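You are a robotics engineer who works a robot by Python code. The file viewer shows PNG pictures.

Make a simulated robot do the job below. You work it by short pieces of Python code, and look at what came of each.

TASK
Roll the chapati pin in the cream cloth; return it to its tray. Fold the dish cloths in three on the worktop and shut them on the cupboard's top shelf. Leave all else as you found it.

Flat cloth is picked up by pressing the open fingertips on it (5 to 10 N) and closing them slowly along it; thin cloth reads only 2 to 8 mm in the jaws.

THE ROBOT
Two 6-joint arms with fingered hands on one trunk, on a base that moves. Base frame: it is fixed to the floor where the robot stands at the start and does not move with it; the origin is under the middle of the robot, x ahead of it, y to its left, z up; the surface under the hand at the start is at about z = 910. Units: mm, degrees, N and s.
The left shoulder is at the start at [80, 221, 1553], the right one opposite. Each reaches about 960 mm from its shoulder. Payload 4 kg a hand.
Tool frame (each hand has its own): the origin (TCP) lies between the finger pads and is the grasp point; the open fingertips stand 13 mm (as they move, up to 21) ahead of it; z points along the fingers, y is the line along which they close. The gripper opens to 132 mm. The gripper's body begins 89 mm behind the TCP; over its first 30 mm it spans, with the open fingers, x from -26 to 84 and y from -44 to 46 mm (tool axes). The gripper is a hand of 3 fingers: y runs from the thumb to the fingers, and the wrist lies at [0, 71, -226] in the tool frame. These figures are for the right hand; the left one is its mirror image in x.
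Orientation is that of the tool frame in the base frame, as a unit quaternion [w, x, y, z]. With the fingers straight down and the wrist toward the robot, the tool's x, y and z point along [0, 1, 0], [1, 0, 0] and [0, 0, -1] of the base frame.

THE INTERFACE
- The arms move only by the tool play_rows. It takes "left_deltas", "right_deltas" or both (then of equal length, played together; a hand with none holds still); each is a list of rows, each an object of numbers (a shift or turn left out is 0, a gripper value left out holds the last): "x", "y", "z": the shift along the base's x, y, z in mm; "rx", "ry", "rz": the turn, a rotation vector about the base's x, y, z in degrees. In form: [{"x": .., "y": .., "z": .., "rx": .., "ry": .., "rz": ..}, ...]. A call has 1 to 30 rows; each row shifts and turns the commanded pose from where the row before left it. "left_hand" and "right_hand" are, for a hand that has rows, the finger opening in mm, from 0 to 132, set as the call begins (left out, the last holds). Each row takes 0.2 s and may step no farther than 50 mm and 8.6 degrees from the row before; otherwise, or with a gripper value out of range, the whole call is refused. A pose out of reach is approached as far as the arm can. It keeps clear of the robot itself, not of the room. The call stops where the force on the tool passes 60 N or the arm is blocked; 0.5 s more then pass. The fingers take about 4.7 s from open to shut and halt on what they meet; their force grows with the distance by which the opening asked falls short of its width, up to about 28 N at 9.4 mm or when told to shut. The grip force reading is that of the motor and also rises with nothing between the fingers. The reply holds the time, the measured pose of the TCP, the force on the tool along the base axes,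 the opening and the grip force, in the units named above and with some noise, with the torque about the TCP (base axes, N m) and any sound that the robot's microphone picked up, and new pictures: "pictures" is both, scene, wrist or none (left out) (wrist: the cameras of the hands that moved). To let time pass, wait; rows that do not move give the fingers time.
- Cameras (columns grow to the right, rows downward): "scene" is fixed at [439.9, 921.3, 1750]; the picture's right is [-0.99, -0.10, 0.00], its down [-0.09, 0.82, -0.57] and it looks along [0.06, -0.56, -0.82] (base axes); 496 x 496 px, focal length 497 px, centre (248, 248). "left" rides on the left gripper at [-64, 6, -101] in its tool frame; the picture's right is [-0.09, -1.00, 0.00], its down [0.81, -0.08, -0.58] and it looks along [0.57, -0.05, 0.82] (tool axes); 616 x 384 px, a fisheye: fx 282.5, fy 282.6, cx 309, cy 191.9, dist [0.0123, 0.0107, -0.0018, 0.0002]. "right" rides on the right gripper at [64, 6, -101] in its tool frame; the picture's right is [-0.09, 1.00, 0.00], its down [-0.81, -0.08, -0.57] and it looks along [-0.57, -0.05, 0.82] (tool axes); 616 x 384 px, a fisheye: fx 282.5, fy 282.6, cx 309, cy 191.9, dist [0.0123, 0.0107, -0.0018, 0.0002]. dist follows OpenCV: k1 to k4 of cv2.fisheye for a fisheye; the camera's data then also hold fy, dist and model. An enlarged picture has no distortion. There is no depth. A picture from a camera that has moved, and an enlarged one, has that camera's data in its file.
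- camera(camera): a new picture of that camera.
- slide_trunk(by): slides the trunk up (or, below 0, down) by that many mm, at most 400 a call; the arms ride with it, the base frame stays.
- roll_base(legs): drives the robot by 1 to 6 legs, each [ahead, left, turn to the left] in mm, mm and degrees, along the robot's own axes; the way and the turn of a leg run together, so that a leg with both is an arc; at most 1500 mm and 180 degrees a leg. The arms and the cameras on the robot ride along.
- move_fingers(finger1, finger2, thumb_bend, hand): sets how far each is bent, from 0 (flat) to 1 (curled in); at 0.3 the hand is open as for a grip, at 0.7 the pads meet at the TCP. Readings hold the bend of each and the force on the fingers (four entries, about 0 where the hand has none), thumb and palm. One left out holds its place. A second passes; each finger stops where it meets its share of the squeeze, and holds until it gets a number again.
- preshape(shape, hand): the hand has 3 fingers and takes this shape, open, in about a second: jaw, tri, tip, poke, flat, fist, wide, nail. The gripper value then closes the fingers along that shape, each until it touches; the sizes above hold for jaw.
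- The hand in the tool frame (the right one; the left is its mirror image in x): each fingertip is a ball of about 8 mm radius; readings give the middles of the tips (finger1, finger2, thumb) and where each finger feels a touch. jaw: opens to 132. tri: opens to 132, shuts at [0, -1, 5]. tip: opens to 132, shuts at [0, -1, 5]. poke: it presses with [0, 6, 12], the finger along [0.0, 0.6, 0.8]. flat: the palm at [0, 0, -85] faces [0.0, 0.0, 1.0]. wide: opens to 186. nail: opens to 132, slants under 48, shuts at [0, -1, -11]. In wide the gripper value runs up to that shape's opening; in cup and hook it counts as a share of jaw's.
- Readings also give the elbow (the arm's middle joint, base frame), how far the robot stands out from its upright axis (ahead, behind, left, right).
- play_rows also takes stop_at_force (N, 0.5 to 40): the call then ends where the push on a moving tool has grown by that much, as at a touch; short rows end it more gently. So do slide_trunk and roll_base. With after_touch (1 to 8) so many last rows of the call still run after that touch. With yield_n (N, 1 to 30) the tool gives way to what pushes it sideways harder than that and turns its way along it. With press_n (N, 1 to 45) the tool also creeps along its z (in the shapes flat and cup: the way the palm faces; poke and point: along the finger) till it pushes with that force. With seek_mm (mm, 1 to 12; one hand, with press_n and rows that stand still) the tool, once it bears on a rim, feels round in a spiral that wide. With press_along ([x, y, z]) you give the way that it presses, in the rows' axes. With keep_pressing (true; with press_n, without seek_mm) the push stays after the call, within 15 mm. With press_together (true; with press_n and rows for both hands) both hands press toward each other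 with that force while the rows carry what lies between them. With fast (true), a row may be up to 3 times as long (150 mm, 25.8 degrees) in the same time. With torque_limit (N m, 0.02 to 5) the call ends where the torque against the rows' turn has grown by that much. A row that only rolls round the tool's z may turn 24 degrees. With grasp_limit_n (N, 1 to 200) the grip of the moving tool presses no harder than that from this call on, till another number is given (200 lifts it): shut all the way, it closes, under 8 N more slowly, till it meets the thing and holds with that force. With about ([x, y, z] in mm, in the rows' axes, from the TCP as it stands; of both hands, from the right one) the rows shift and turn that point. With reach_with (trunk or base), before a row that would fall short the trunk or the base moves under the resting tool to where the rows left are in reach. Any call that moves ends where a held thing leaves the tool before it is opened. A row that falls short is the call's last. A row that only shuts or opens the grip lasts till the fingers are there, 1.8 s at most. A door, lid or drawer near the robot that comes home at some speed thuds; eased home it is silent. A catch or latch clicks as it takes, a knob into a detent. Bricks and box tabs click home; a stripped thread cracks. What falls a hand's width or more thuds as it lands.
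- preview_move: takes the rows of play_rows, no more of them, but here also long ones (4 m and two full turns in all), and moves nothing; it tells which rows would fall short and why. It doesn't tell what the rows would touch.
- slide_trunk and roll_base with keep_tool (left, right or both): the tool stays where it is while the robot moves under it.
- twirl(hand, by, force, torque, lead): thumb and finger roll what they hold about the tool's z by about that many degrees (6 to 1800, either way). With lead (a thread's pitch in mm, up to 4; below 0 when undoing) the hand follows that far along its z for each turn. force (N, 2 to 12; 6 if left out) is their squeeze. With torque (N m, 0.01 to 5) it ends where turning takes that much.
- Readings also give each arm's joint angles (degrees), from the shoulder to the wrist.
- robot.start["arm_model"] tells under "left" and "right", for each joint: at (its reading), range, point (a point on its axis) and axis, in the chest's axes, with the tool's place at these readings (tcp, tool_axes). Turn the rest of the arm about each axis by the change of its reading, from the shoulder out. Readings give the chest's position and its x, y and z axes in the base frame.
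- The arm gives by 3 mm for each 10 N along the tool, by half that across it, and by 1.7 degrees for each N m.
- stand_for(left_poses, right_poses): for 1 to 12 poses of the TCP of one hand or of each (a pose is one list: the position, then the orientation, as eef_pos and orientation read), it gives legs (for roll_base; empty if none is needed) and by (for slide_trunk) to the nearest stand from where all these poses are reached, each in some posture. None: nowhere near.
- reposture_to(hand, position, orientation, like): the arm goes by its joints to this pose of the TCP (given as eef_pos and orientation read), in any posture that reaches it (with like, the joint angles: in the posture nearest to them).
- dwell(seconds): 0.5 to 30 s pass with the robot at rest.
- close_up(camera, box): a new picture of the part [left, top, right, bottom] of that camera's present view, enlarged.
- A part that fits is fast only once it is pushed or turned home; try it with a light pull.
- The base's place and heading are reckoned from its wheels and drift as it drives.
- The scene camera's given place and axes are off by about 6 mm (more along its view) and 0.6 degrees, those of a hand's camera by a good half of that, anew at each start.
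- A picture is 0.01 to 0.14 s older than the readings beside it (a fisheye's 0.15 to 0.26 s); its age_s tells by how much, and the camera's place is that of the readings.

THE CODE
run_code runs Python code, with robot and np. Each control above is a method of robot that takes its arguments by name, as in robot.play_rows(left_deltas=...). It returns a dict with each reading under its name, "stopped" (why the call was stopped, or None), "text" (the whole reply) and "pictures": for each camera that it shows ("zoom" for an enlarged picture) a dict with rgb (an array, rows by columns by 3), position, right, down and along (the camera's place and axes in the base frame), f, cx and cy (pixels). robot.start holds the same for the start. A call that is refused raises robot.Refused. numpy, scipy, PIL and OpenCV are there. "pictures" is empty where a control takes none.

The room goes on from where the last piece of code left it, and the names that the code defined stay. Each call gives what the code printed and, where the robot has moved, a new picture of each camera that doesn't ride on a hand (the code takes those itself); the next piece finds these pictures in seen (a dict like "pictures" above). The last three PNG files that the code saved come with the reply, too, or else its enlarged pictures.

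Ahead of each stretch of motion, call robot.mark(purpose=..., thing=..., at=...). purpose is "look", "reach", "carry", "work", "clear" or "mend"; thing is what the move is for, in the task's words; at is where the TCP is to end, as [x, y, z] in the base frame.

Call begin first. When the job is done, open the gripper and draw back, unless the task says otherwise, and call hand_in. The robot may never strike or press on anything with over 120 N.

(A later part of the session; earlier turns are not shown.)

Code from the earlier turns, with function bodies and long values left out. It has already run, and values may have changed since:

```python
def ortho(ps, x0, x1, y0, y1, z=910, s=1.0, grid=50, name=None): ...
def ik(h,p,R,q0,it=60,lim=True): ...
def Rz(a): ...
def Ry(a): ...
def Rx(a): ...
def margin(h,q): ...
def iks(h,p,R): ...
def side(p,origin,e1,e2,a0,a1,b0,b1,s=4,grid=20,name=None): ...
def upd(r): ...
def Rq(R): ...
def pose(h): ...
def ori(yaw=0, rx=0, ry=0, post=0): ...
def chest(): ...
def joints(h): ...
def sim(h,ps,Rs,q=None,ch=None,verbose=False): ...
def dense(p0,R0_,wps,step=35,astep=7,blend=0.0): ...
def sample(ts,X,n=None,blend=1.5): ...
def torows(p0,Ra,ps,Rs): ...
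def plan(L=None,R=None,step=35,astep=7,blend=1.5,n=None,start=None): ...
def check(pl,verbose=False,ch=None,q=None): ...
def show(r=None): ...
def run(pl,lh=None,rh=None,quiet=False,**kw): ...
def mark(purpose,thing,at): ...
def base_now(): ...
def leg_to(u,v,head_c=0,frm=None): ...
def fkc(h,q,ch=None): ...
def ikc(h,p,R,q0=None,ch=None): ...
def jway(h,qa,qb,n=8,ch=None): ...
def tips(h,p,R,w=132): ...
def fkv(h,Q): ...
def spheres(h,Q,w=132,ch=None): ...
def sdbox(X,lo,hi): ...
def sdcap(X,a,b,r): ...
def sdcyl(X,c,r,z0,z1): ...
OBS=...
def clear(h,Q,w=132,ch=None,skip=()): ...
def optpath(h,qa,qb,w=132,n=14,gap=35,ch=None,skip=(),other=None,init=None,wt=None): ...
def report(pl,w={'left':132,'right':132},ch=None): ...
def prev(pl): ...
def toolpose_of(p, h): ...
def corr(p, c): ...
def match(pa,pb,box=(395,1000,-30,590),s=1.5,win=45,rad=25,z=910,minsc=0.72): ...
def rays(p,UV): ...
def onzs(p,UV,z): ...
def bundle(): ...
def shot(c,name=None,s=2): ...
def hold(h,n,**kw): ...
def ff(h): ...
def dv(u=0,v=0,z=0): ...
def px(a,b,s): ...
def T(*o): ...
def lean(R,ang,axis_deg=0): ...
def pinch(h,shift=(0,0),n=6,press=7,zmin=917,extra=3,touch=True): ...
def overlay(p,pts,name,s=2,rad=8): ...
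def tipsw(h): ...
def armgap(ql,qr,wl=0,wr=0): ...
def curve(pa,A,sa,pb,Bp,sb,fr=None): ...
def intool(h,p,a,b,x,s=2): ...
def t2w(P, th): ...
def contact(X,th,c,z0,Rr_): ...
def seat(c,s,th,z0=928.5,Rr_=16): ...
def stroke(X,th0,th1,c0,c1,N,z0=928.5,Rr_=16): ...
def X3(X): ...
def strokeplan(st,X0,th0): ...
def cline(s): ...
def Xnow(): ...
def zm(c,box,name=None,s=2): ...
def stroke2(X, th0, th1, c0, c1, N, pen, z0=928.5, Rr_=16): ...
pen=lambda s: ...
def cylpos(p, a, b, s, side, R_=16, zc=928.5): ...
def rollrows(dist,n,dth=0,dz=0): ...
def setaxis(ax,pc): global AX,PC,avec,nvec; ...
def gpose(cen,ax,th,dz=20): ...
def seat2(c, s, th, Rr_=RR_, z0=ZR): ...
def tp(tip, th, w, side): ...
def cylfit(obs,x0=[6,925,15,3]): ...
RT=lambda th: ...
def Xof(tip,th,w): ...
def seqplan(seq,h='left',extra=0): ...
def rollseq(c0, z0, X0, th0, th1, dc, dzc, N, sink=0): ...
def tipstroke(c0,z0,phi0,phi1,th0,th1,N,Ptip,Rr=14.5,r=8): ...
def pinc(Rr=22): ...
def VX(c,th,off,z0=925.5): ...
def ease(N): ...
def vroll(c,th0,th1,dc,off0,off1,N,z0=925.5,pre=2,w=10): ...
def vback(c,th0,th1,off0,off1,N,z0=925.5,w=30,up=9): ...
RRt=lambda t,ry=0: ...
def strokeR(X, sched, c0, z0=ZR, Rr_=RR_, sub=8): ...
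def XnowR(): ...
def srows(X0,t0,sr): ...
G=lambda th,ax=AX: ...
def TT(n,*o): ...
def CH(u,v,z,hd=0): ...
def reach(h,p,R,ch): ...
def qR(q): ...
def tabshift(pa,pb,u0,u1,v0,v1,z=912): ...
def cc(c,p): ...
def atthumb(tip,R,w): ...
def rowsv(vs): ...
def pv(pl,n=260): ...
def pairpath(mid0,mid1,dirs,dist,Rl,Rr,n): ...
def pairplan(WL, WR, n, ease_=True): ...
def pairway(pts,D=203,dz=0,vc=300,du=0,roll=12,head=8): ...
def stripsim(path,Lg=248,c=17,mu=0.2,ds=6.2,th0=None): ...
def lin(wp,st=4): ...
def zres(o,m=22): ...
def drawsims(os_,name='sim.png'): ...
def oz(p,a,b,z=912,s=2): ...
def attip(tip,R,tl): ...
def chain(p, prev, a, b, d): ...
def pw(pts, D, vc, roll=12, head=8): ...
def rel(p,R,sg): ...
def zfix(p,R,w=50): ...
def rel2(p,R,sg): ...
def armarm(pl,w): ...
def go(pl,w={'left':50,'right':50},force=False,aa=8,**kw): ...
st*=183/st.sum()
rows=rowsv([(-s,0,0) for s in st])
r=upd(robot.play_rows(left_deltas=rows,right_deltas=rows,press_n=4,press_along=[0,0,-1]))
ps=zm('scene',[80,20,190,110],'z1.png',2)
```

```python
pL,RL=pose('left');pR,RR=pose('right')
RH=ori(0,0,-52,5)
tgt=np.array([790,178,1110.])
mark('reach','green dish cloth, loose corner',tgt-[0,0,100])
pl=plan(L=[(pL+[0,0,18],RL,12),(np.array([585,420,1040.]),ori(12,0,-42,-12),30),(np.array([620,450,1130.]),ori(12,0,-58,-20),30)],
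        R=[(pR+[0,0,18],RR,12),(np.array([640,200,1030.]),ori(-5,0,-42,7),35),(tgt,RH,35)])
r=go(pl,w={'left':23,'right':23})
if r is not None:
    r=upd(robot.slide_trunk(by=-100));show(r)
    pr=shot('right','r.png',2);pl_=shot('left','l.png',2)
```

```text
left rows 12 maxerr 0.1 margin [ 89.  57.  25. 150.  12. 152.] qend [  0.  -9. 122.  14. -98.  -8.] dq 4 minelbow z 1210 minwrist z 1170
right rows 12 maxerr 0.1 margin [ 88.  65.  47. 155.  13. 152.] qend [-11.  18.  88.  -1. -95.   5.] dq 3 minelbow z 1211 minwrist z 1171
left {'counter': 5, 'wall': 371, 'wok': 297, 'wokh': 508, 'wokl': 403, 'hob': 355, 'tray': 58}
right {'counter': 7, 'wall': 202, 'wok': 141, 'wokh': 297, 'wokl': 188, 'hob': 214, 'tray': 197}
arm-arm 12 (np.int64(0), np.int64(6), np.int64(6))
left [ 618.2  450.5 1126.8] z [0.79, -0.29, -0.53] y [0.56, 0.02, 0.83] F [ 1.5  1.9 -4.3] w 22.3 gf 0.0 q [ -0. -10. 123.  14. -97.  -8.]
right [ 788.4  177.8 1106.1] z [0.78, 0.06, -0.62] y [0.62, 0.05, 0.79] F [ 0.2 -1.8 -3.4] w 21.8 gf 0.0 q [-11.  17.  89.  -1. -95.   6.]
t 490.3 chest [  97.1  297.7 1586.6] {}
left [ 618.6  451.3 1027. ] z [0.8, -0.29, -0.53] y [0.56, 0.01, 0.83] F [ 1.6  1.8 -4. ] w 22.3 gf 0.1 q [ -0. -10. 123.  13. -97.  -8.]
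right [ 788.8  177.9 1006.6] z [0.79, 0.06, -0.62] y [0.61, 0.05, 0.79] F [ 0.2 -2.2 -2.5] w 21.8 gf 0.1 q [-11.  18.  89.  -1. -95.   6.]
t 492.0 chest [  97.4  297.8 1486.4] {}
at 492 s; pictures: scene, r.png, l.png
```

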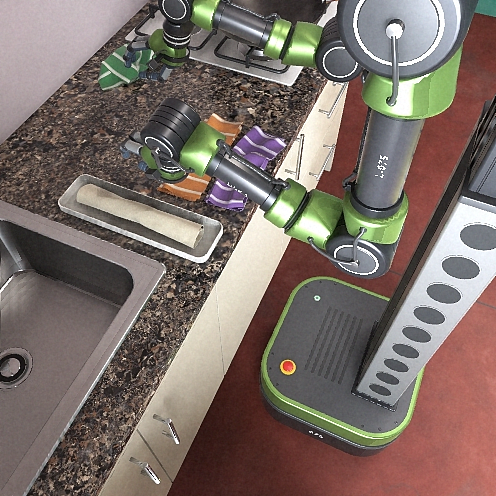

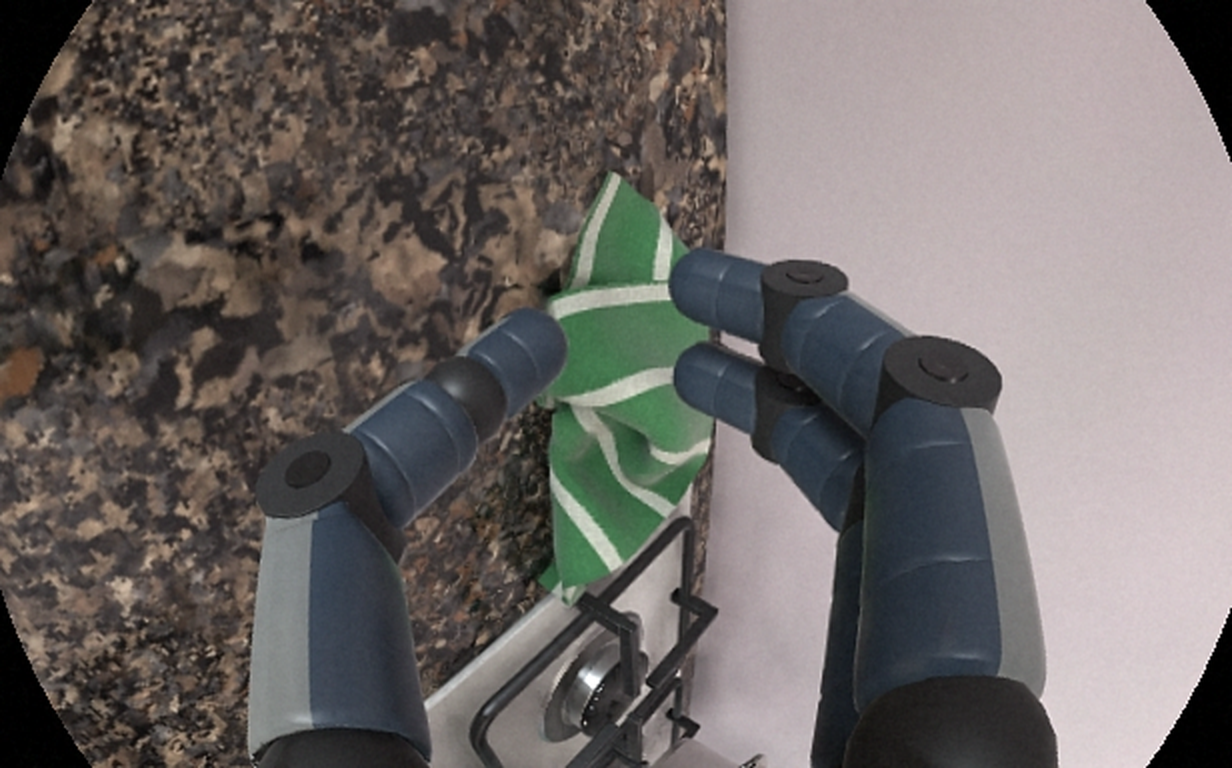

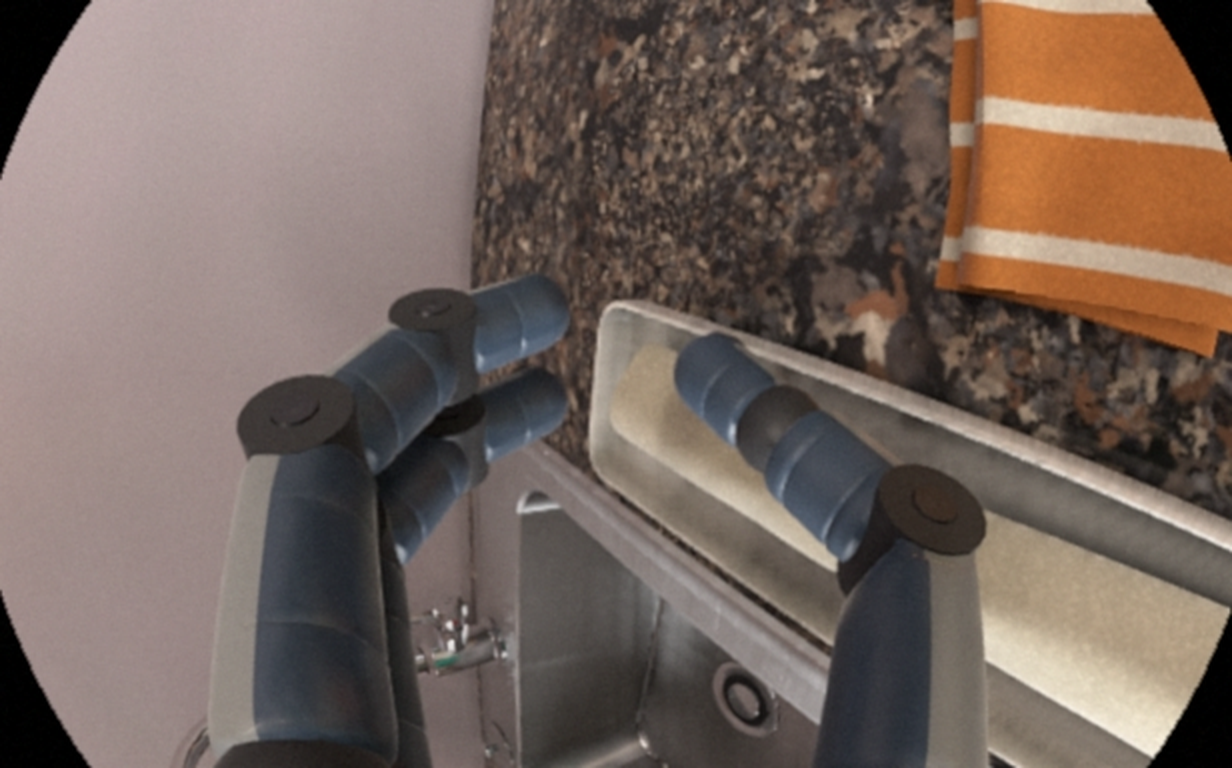

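```python
z=zm('right',[240,70,390,320],'z1.png',2)
TT('H',(ps,212,727,2),(pr,613,172,2))
TT('S6H',(ps,165,625,2),(pr,663,215,2))
TT('P1',(ps,447,660,2),(pr,549,303,2))
TT('S4top',(ps,540,297,2),(pr,672,510,2))
TT('S3top',(ps,670,328,2),(pr,617,566,2))
TT('S5top',(ps,405,313,2),(pr,708,447,2))
TT('Gf',(ps,783,343,2),(pr,571,604,2))
TT('G',(ps,787,420,2),(pr,539,580,2))
```

```text
H [899.  189.9 915.2] [0.7 0.7]
S6H [930.  163.8 921.3] [0.3 0.3]
P1 [842.2 150.2 928.1] [0.3 0.3]
S4top [876.8  33.  962.8] [1.6 1.6]
S3top [843.6  16.  952.7] [0.8 0.8]
S5top [905.5  57.7 965.1] [0.1 0.1]
Gf [832.9 -26.3 925.8] [0.8 0.8]
G [832.9 -23.  901.4] [0.8 0.8]
at 492 s; pictures: z1.png
```

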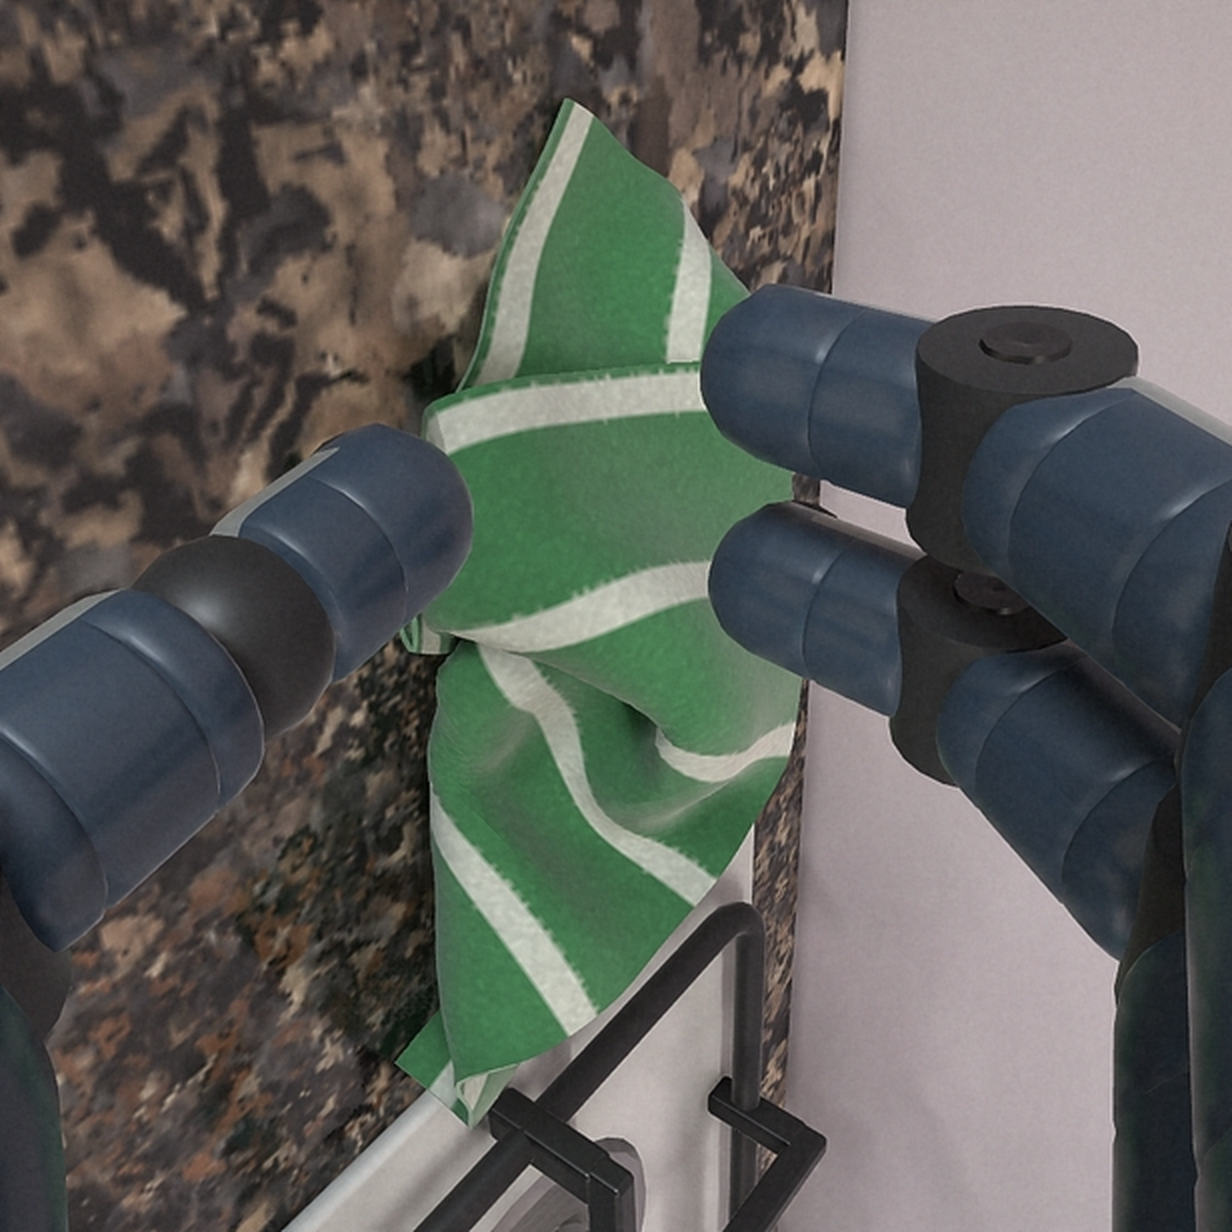

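```python
from scipy.interpolate import CubicSpline
def tract(P,a0,L):
    a=np.radians(a0);out=[a0]
    for i in range(1,len(P)):
        d=P[i]-P[i-1];a+=(-np.sin(a)*d[0]+np.cos(a)*d[1])/L;out.append(np.degrees(a))
    return np.array(out)
pts0=dict(H=(899,190),F=(935,130),S5=(905,58),S4=(877,33),S3=(844,16),G=(825,-15),P1=(842,150),P2=(825,95),far=(960,100))
def simdrag(K,L=138):
    K=np.array(K,float);s=np.r_[0,np.cumsum(np.linalg.norm(np.diff(K,axis=0),axis=1))]
    P=CubicSpline(s,K)(np.linspace(0,s[-1],200));A=tract(P,78,L)
    print('len',s[-1].round())
    for i in(50,100,150,199):
        c,sn=np.cos(np.radians(A[i]-78)),np.sin(np.radians(A[i]-78));M=np.array([[c,-sn],[sn,c]])
        print(i,P[i].round(),A[i].round(),{k:(P[i]+M@(np.array(v)-K[0])).round().astype(int).tolist() for k,v in pts0.items()})
    return P,A
K=[(900,172),(850,245),(790,325),(725,360),(672,330),(655,272),(675,210),(725,165)]
P,A=simdrag(K)
P,A=simdrag(K,115)
```

```text
len 516.0
50 [828. 279.] 105.0 {'H': [819, 294], 'F': [878, 257], 'S5': [884, 180], 'S4': [870, 145], 'S3': [849, 114], 'G': [846, 78], 'P1': [786, 233], 'P2': [796, 176], 'far': [914, 242]}
100 [728. 360.] 129.0 {'H': [713, 371], 'F': [783, 361], 'S5': [820, 292], 'S4': [821, 254], 'S3': [814, 218], 'G': [826, 184], 'P1': [708, 301], 'P2': [740, 253], 'far': [822, 361]}
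150 [655. 267.] 182.0 {'H': [638, 261], 'F': [688, 311], 'S5': [765, 298], 'S4': [796, 277], 'S3': [820, 249], 'G': [855, 238], 'P1': [690, 215], 'P2': [748, 212], 'far': [711, 342]}
199 [725. 165.] 235.0 {'H': [719, 148], 'F': [710, 217], 'S5': [766, 272], 'S4': [801, 284], 'S3': [838, 286], 'G': [868, 307], 'P1': [787, 162], 'P2': [824, 206], 'far': [698, 255]}
len 516.0
50 [828. 279.] 108.0 {'H': [818, 294], 'F': [879, 260], 'S5': [889, 183], 'S4': [878, 147], 'S3': [858, 116], 'G': [857, 79], 'P1': [789, 231], 'P2': [802, 175], 'far': [916, 247]}
100 [728. 360.] 133.0 {'H': [713, 369], 'F': [782, 365], 'S5': [824, 299], 'S4': [829, 262], 'S3': [824, 225], 'G': [839, 192], 'P1': [713, 300], 'P2': [748, 254], 'far': [821, 368]}
150 [655. 267.] 195.0 {'H': [640, 258], 'F': [677, 317], 'S5': [755, 322], 'S4': [790, 308], 'S3': [820, 286], 'G': [856, 283], 'P1': [701, 225], 'P2': [758, 234], 'far': [693, 352]}
199 [725. 165.] 257.0 {'H': [726, 147], 'F': [690, 207], 'S5': [721, 279], 'S4': [749, 304], 'S3': [783, 320], 'G': [802, 351], 'P1': [783, 186], 'P2': [801, 241], 'far': [666, 238]}
at 492 s; pictures: none, as the robot has not moved
```

```python
RH=ori(0,0,-52,-12)
pH=atthumb((899,173,924),RH,6)
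mark('reach','green dish cloth, loose corner',pH)
pl=plan(R=[(pH+[-30,8,45],RH,28),(pH+[-2,1,12],RH,14),(pH,RH,6)],L=[(np.array([600,535,1060.]),ori(12,0,-58,-25),14)])
r=go(pl,w={'left':23,'right':6},rh=6)
print(tipsw('right'))
pr=shot('right','r.png',2);ps=zm('scene',[80,20,190,110],'z1.png',2)
```

```text
left rows 10 maxerr 0.2 margin [ 89.  56.  21. 145.   6. 144.] qend [  18.   -7.  126.   19. -109.  -28.] dq 2 minelbow z 1110 minwrist z 1207
right rows 10 maxerr 0.2 margin [ 94.  80.  32. 159.  22. 147.] qend [-12.  44.  34.  -5. -67.  25.] dq 10 minelbow z 1145 minwrist z 1130
left {'counter': 90, 'wall': 373, 'wok': 395, 'wokh': 607, 'wokl': 475, 'hob': 464, 'tray': 66}
right {'counter': 5, 'wall': 92, 'wok': 118, 'wokh': 260, 'wokl': 160, 'hob': 192, 'tray': 209}
arm-arm 191 (np.int64(0), np.int64(0), np.int64(6))
left [ 599.5  534.9 1059.7] z [0.77, -0.35, -0.53] y [0.56, -0.03, 0.83] F [ 1.   1.7 -4.4] w 22.3 gf 0.1 q [  18.   -8.  127.   19. -109.  -27.]
right [903.  172.1 934.9] z [0.77, -0.16, -0.62] y [0.61, -0.12, 0.79] F [ 0.9 -0.6 -2.8] w 5.8 gf 0.1 q [-12.  42.  37.  -5. -68.  25.]
t 494.5 chest [  97.7  298.1 1486.7] {}
[[916.1 182.2 940.3]
 [910.8 158.5 940.5]
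 [899.1 172.  923.3]]
at 495 s; pictures: scene, r.png, z1.png
```

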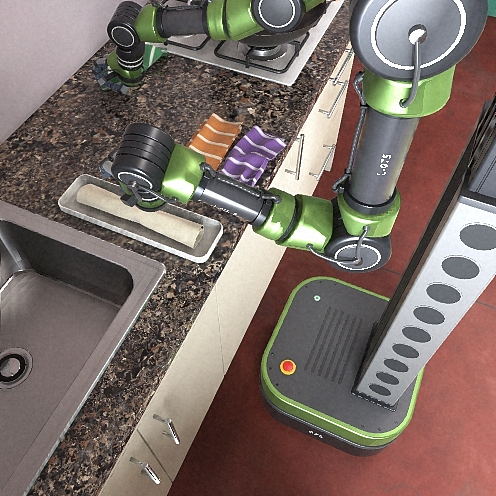

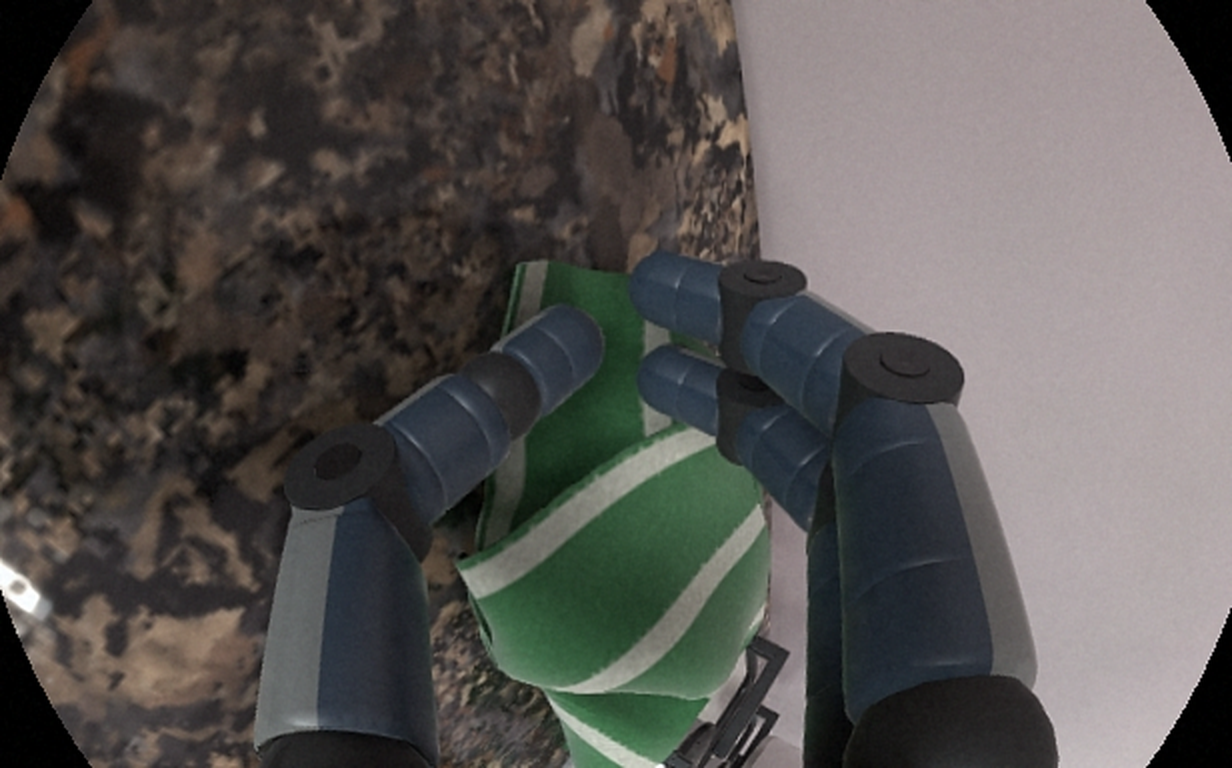

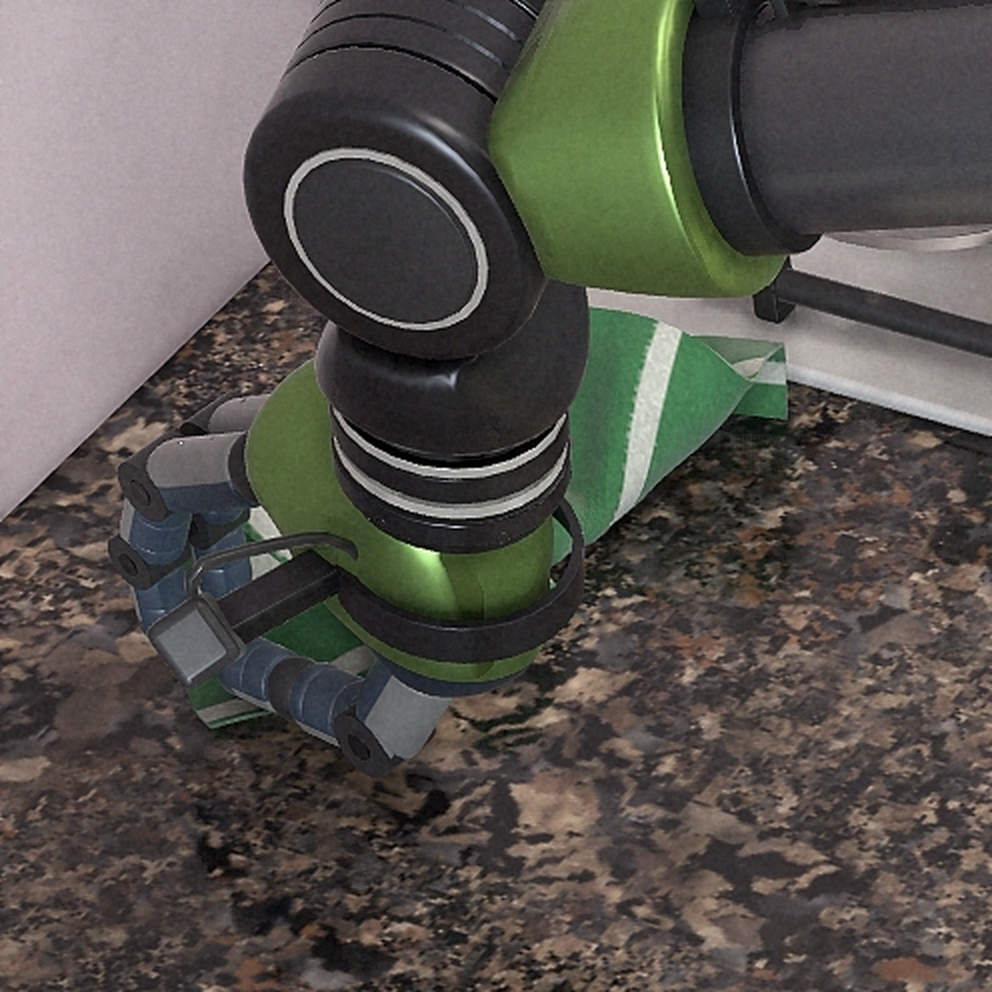

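```python
def dragplan(h,Pts,tilts,heads,n,w,z=None,lead=2):
    p0,R0_=pose(h);t0=p0+R0_@np.array([0,-(w/2+9),3.9]);z=t0[2] if z is None else z
    Pts=np.array(Pts,float);Pts=Pts+(t0[:2]-Pts[0])*np.linspace(1,0,len(Pts))[:,None]
    s=np.r_[0,np.cumsum(np.linalg.norm(np.diff(Pts,axis=0),axis=1))];s/=s[-1]
    wt=np.array([0]*lead+[.2,.5,.8]+[1]*(n-6-lead)+[.8,.5,.2]);f=np.cumsum(wt)/wt.sum()
    ps_=[];Rs=[]
    for x in f:
        R=ori(0,0,-np.interp(x,np.linspace(0,1,len(tilts)),tilts),np.interp(x,np.linspace(0,1,len(heads)),heads))
        ps_.append(atthumb((np.interp(x,s,Pts[:,0]),np.interp(x,s,Pts[:,1]),z),R,w));Rs.append(R)
    ps_=np.array(ps_);Rs=np.array(Rs)
    return {h:dict(ps=ps_,Rs=Rs,rows=torows(p0,R0_,ps_,Rs))}
P,A=simdrag(K)
pl=dragplan('right',P[:136],[52,47,40,35],[-12,0,8,15],20,6)
mark('work','green dish cloth: draw it out',pl['right']['ps'][-1])
r=go(pl,w={'left':23,'right':6},press_n=4,press_along=[0,0,-1])
print(tipsw('right'))
pr=shot('right','r.png',2);ps=zm('scene',[50,50,200,190],'z1.png',2)
```

```text
len 516.0
50 [828. 279.] 105.0 {'H': [819, 294], 'F': [878, 257], 'S5': [884, 180], 'S4': [870, 145], 'S3': [849, 114], 'G': [846, 78], 'P1': [786, 233], 'P2': [796, 176], 'far': [914, 242]}
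100 [728. 360.] 129.0 {'H': [713, 371], 'F': [783, 361], 'S5': [820, 292], 'S4': [821, 254], 'S3': [814, 218], 'G': [826, 184], 'P1': [708, 301], 'P2': [740, 253], 'far': [822, 361]}
150 [655. 267.] 182.0 {'H': [638, 261], 'F': [688, 311], 'S5': [765, 298], 'S4': [796, 277], 'S3': [820, 249], 'G': [855, 238], 'P1': [690, 215], 'P2': [748, 212], 'far': [711, 342]}
199 [725. 165.] 235.0 {'H': [719, 148], 'F': [710, 217], 'S5': [766, 272], 'S4': [801, 284], 'S3': [838, 286], 'G': [868, 307], 'P1': [787, 162], 'P2': [824, 206], 'far': [698, 255]}
right rows 20 maxerr 0.1 margin [ 77.  80.  32. 159.  10. 147.] qend [ -27.   15.   86.    1. -105.   12.] dq 6 minelbow z 1134 minwrist z 1130
right {'counter': 4, 'wall': 93, 'wok': 133, 'wokh': 297, 'wokl': 162, 'hob': 192, 'tray': 74}
arm-arm 98 (np.int64(14), np.int64(0), np.int64(6))
left [ 599.3  535.3 1059.7] z [0.77, -0.35, -0.53] y [0.56, -0.03, 0.83] F [ 0.8  2.1 -3.9] w 22.3 gf 0.1 q [  18.   -8.  126.   19. -108.  -27.]
right [667.3 309.6 932.1] z [0.56, 0.15, -0.82] y [0.79, 0.2, 0.58] F [0.5 0.6 5.9] w 6.5 gf 0.1 q [ -27.   14.   86.    1. -105.   12.]
t 499.2 chest [  95.7  298.7 1486.7] {}
[[675.7 324.6 934.4]
 [681.4 301.1 934.4]
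 [659.2 307.4 919.8]]
at 499 s; pictures: scene, r.png, z1.png
```

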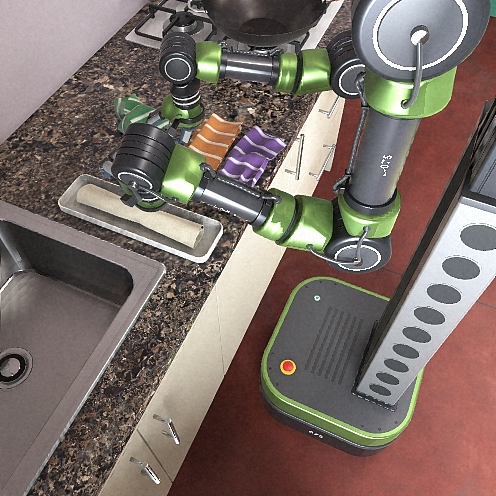

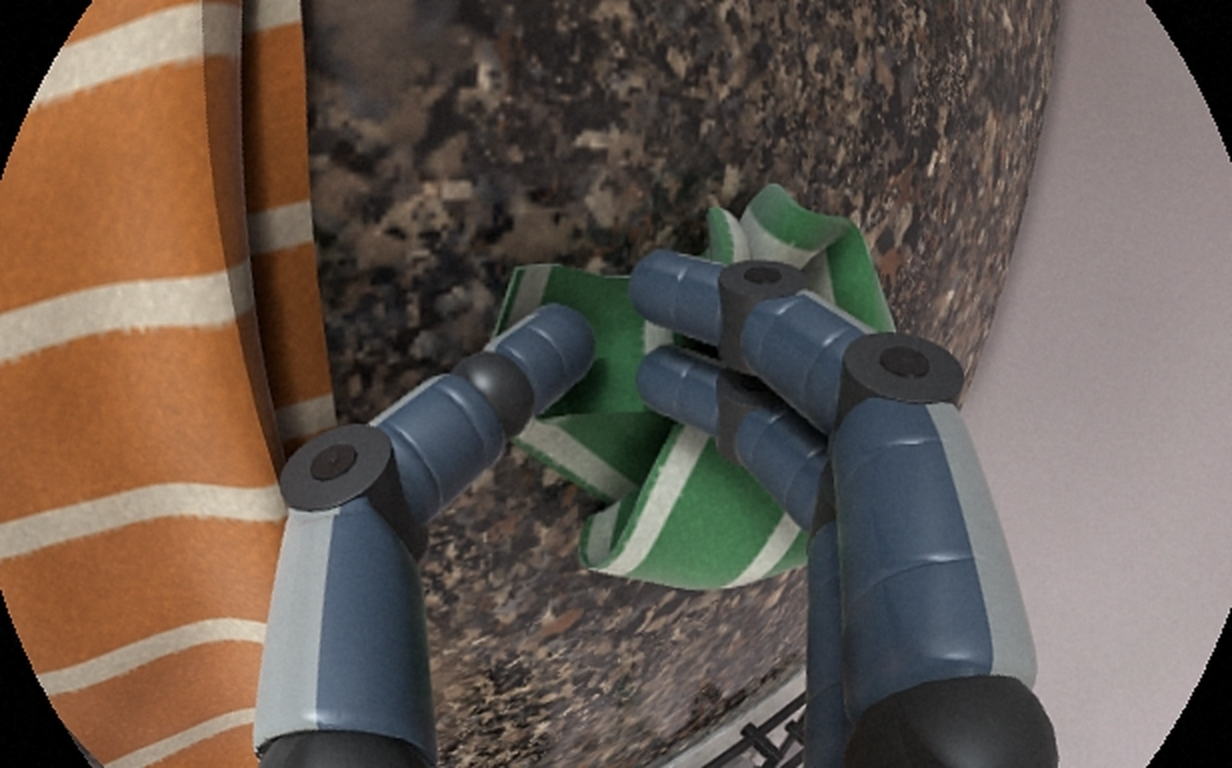

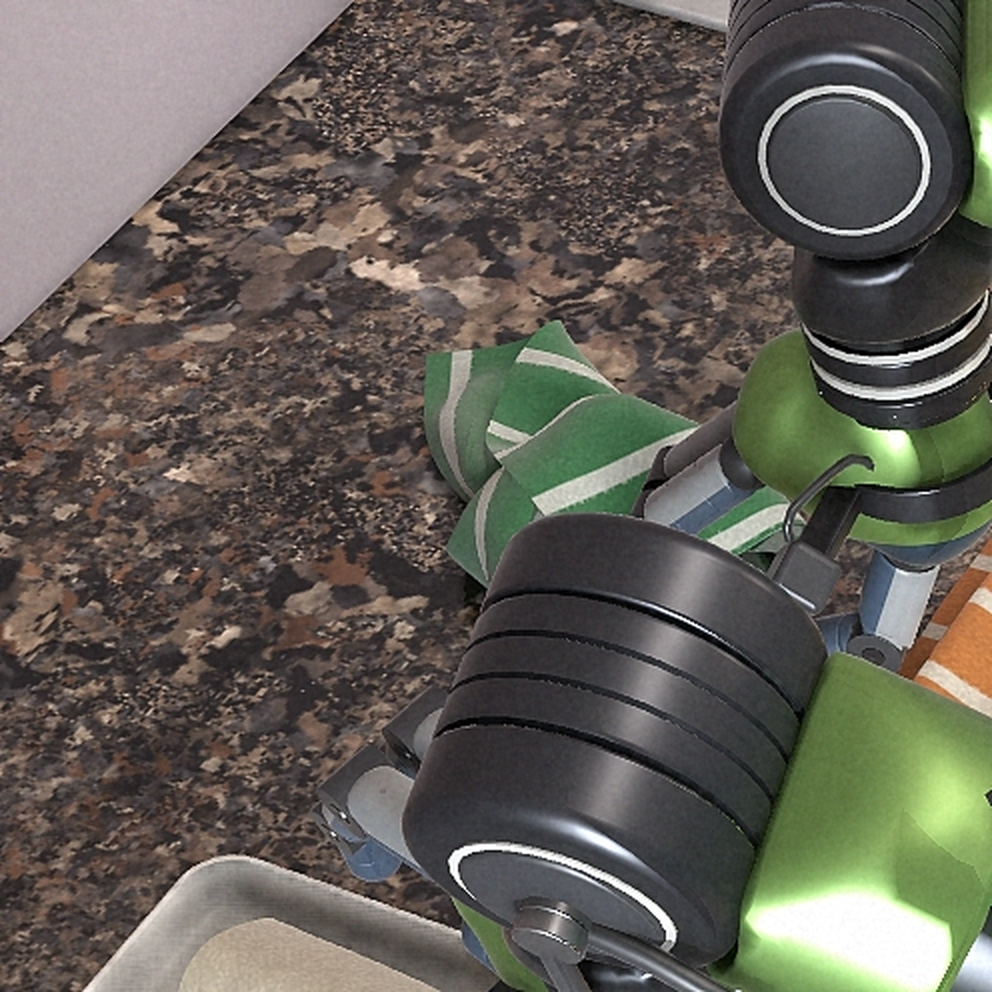

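```python
pl=dragplan('right',P[135:],[35,33,33,33],[15,52,88,115],18,6,lead=1)
mark('work','green dish cloth: turn its top edge toward me',pl['right']['ps'][-1])
r=go(pl,w={'left':23,'right':6},press_n=4,press_along=[0,0,-1])
print(tipsw('right'))
pr=shot('right','r.png',2);ps=zm('scene',[50,50,200,190],'z1.png',2);pl_=shot('left','l.png',2)
```

```text
right rows 18 maxerr 0.1 margin [ 80.  79.  56. 157.   8.  61.] qend [  -4.   33.   58.   -7.  -88. -111.] dq 11 minelbow z 1131 minwrist z 1157
right {'counter': 3, 'wall': 197, 'wok': 79, 'wokh': 244, 'wokl': 87, 'hob': 125, 'tray': 113}
arm-arm 140 (np.int64(0), np.int64(0), np.int64(6))
left [ 599.4  534.8 1059.8] z [0.77, -0.35, -0.53] y [0.56, -0.03, 0.83] F [ 1.1  1.8 -4.1] w 22.3 gf 0.1 q [  18.   -8.  126.   19. -108.  -27.]
right [721.1 170.7 931.1] z [-0.23, 0.49, -0.84] y [-0.36, 0.76, 0.54] F [-2.6 -3.4  5.7] w 5.6 gf 0.0 q [  -4.   32.   60.   -7.  -89. -112.]
t 503.6 chest [  96.8  297.9 1486.7] {}
[[704.7 176.2 932.7]
 [726.7 186.2 933.1]
 [724.9 161.8 920.8]]
at 504 s; pictures: scene, r.png, z1.png, l.png
```

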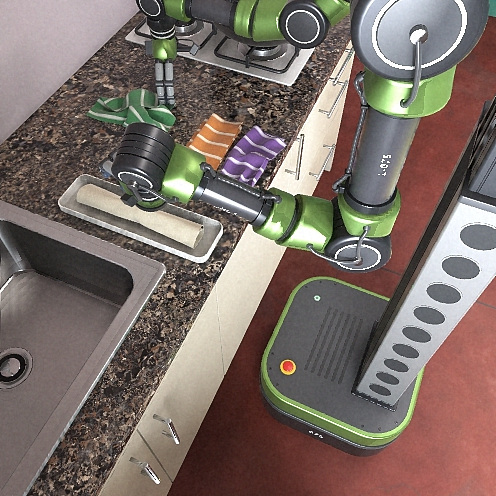

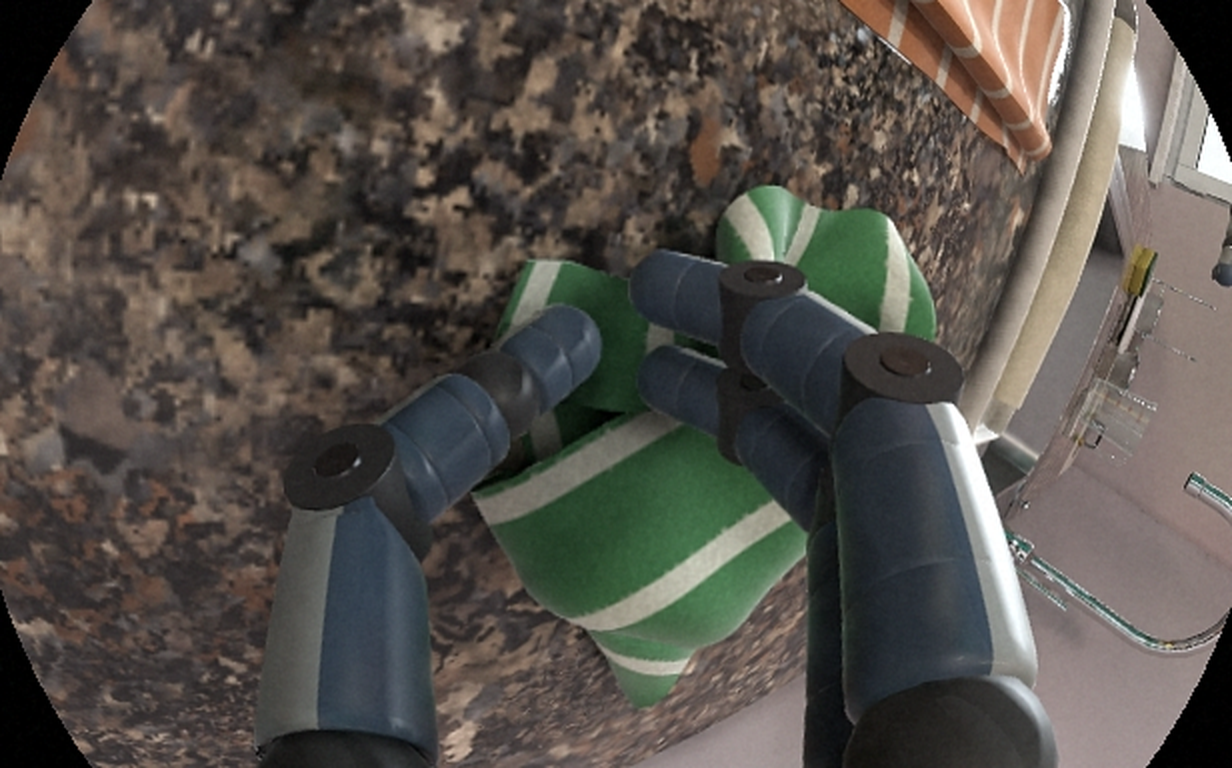

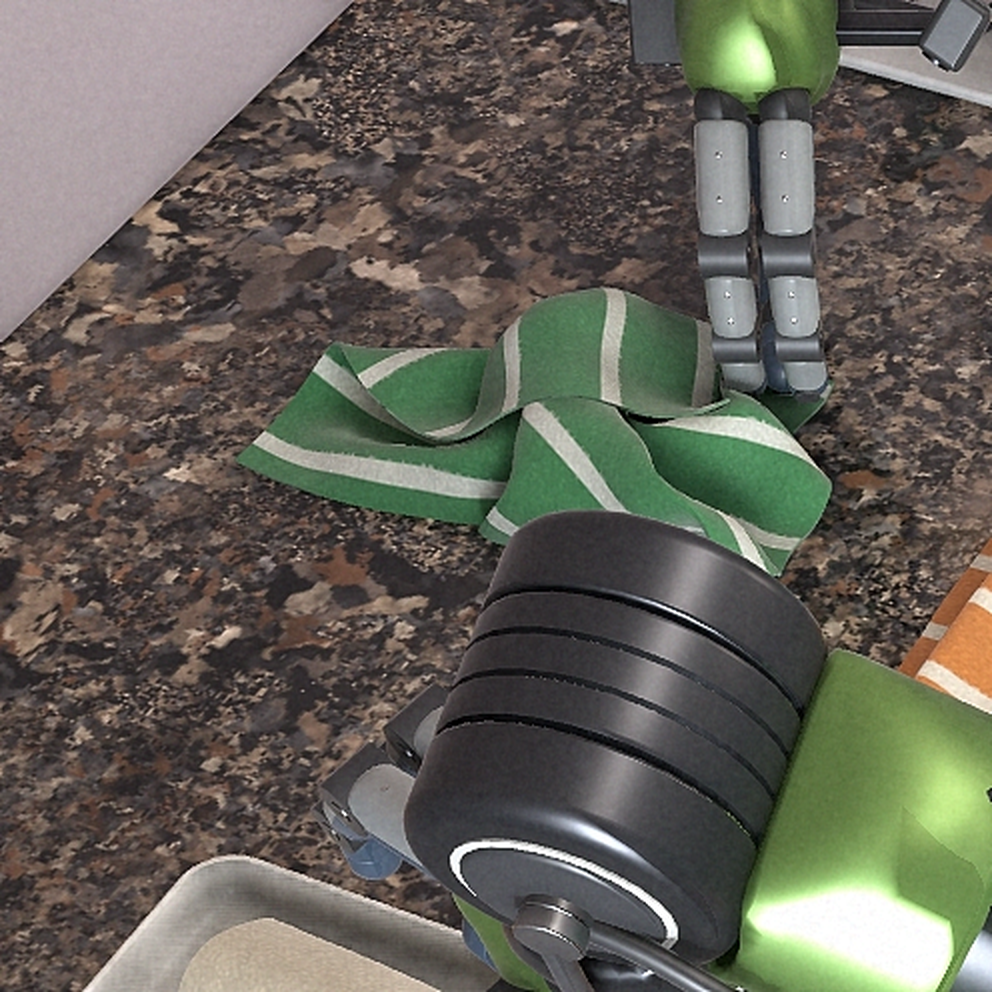

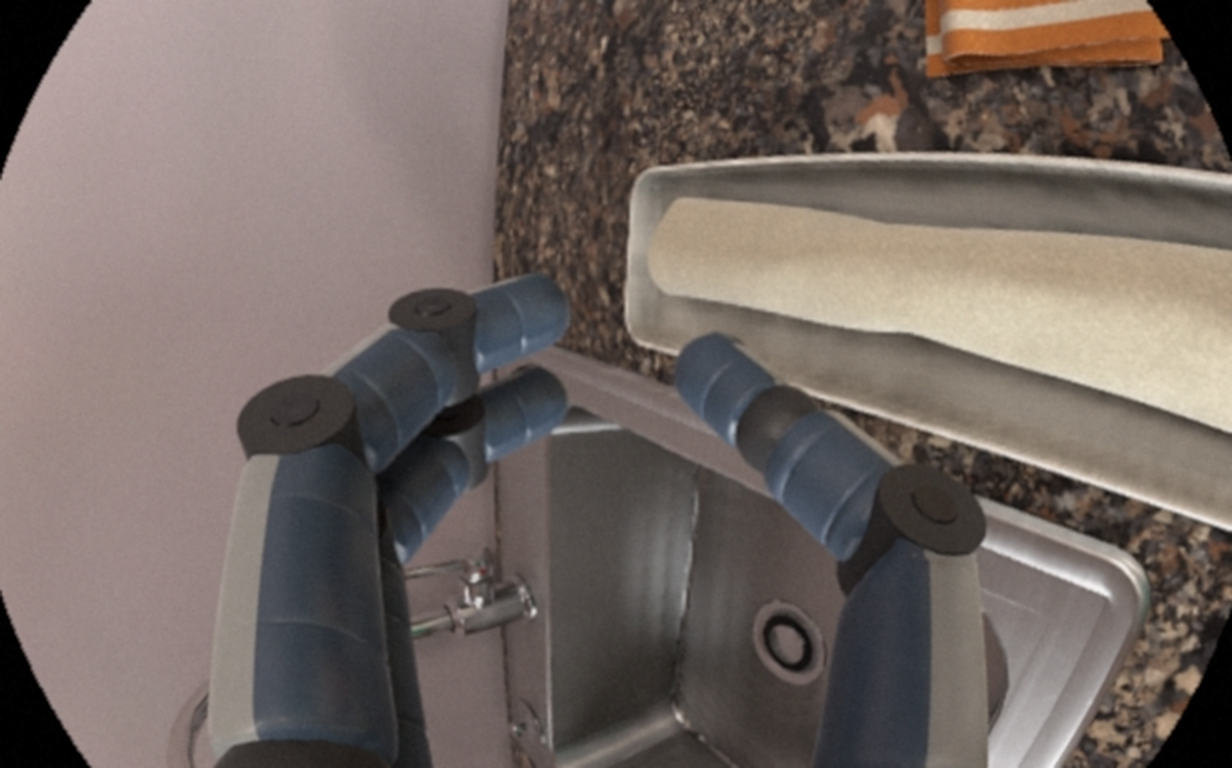

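```python
pR,RR=pose('right')
tR=np.array([672,165,992.]);tL=np.array([672,385,1010.])
mark('reach','green dish cloth, near edge',tR)
pl=plan(R=[(pR+[0,-6,14],RR,10),(np.array([706,150,975.]),ori(0,0,-36,85),25),(tR,ori(-6,0,-42,28),25)],L=[(tL,ori(8,0,-48,-48),20)],astep=8)
r=go(pl,w={'left':26,'right':26},rh=26,lh=26)
pr=shot('right','r.png',2);ps=zm('scene',[60,60,200,170],'z1.png',2);pl_=shot('left','l.png',2)
```

```text
left rows 15 maxerr 0.1 margin [ 89.  59.  22. 145.   6. 138.] qend [  -5.    9.  103.   10. -109.  -34.] dq 2 minelbow z 1110 minwrist z 1213
right rows 15 maxerr 0.1 margin [102.  73.  43. 157.   4.  60.] qend [  -5.    7.  104.    5. -110.  -17.] dq 9 minelbow z 1119 minwrist z 1162
left {'counter': 72, 'wall': 314, 'wok': 349, 'wokh': 586, 'wokl': 391, 'hob': 404, 'tray': 67}
right {'counter': 0, 'wall': 199, 'wok': 42, 'wokh': 228, 'wokl': 76, 'hob': 116, 'tray': 260}
arm-arm 158 (np.int64(14), np.int64(6), np.int64(6))
left [ 672.6  385.  1009.9] z [0.49, -0.56, -0.67] y [0.54, -0.4, 0.74] F [ 1.1  3.  -3.3] w 25.7 gf 0.1 q [  -5.    8.  103.   10. -109.  -34.]
right [671.3 163.8 990.8] z [0.59, 0.31, -0.74] y [0.7, 0.26, 0.66] F [ 0.5 -2.2 -2.4] w 26.2 gf 0.0 q [  -5.    6.  105.    4. -111.  -17.]
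t 507.2 chest [  97.3  297.4 1486.7] {}
at 507 s; pictures: scene, r.png, z1.png, l.png
```

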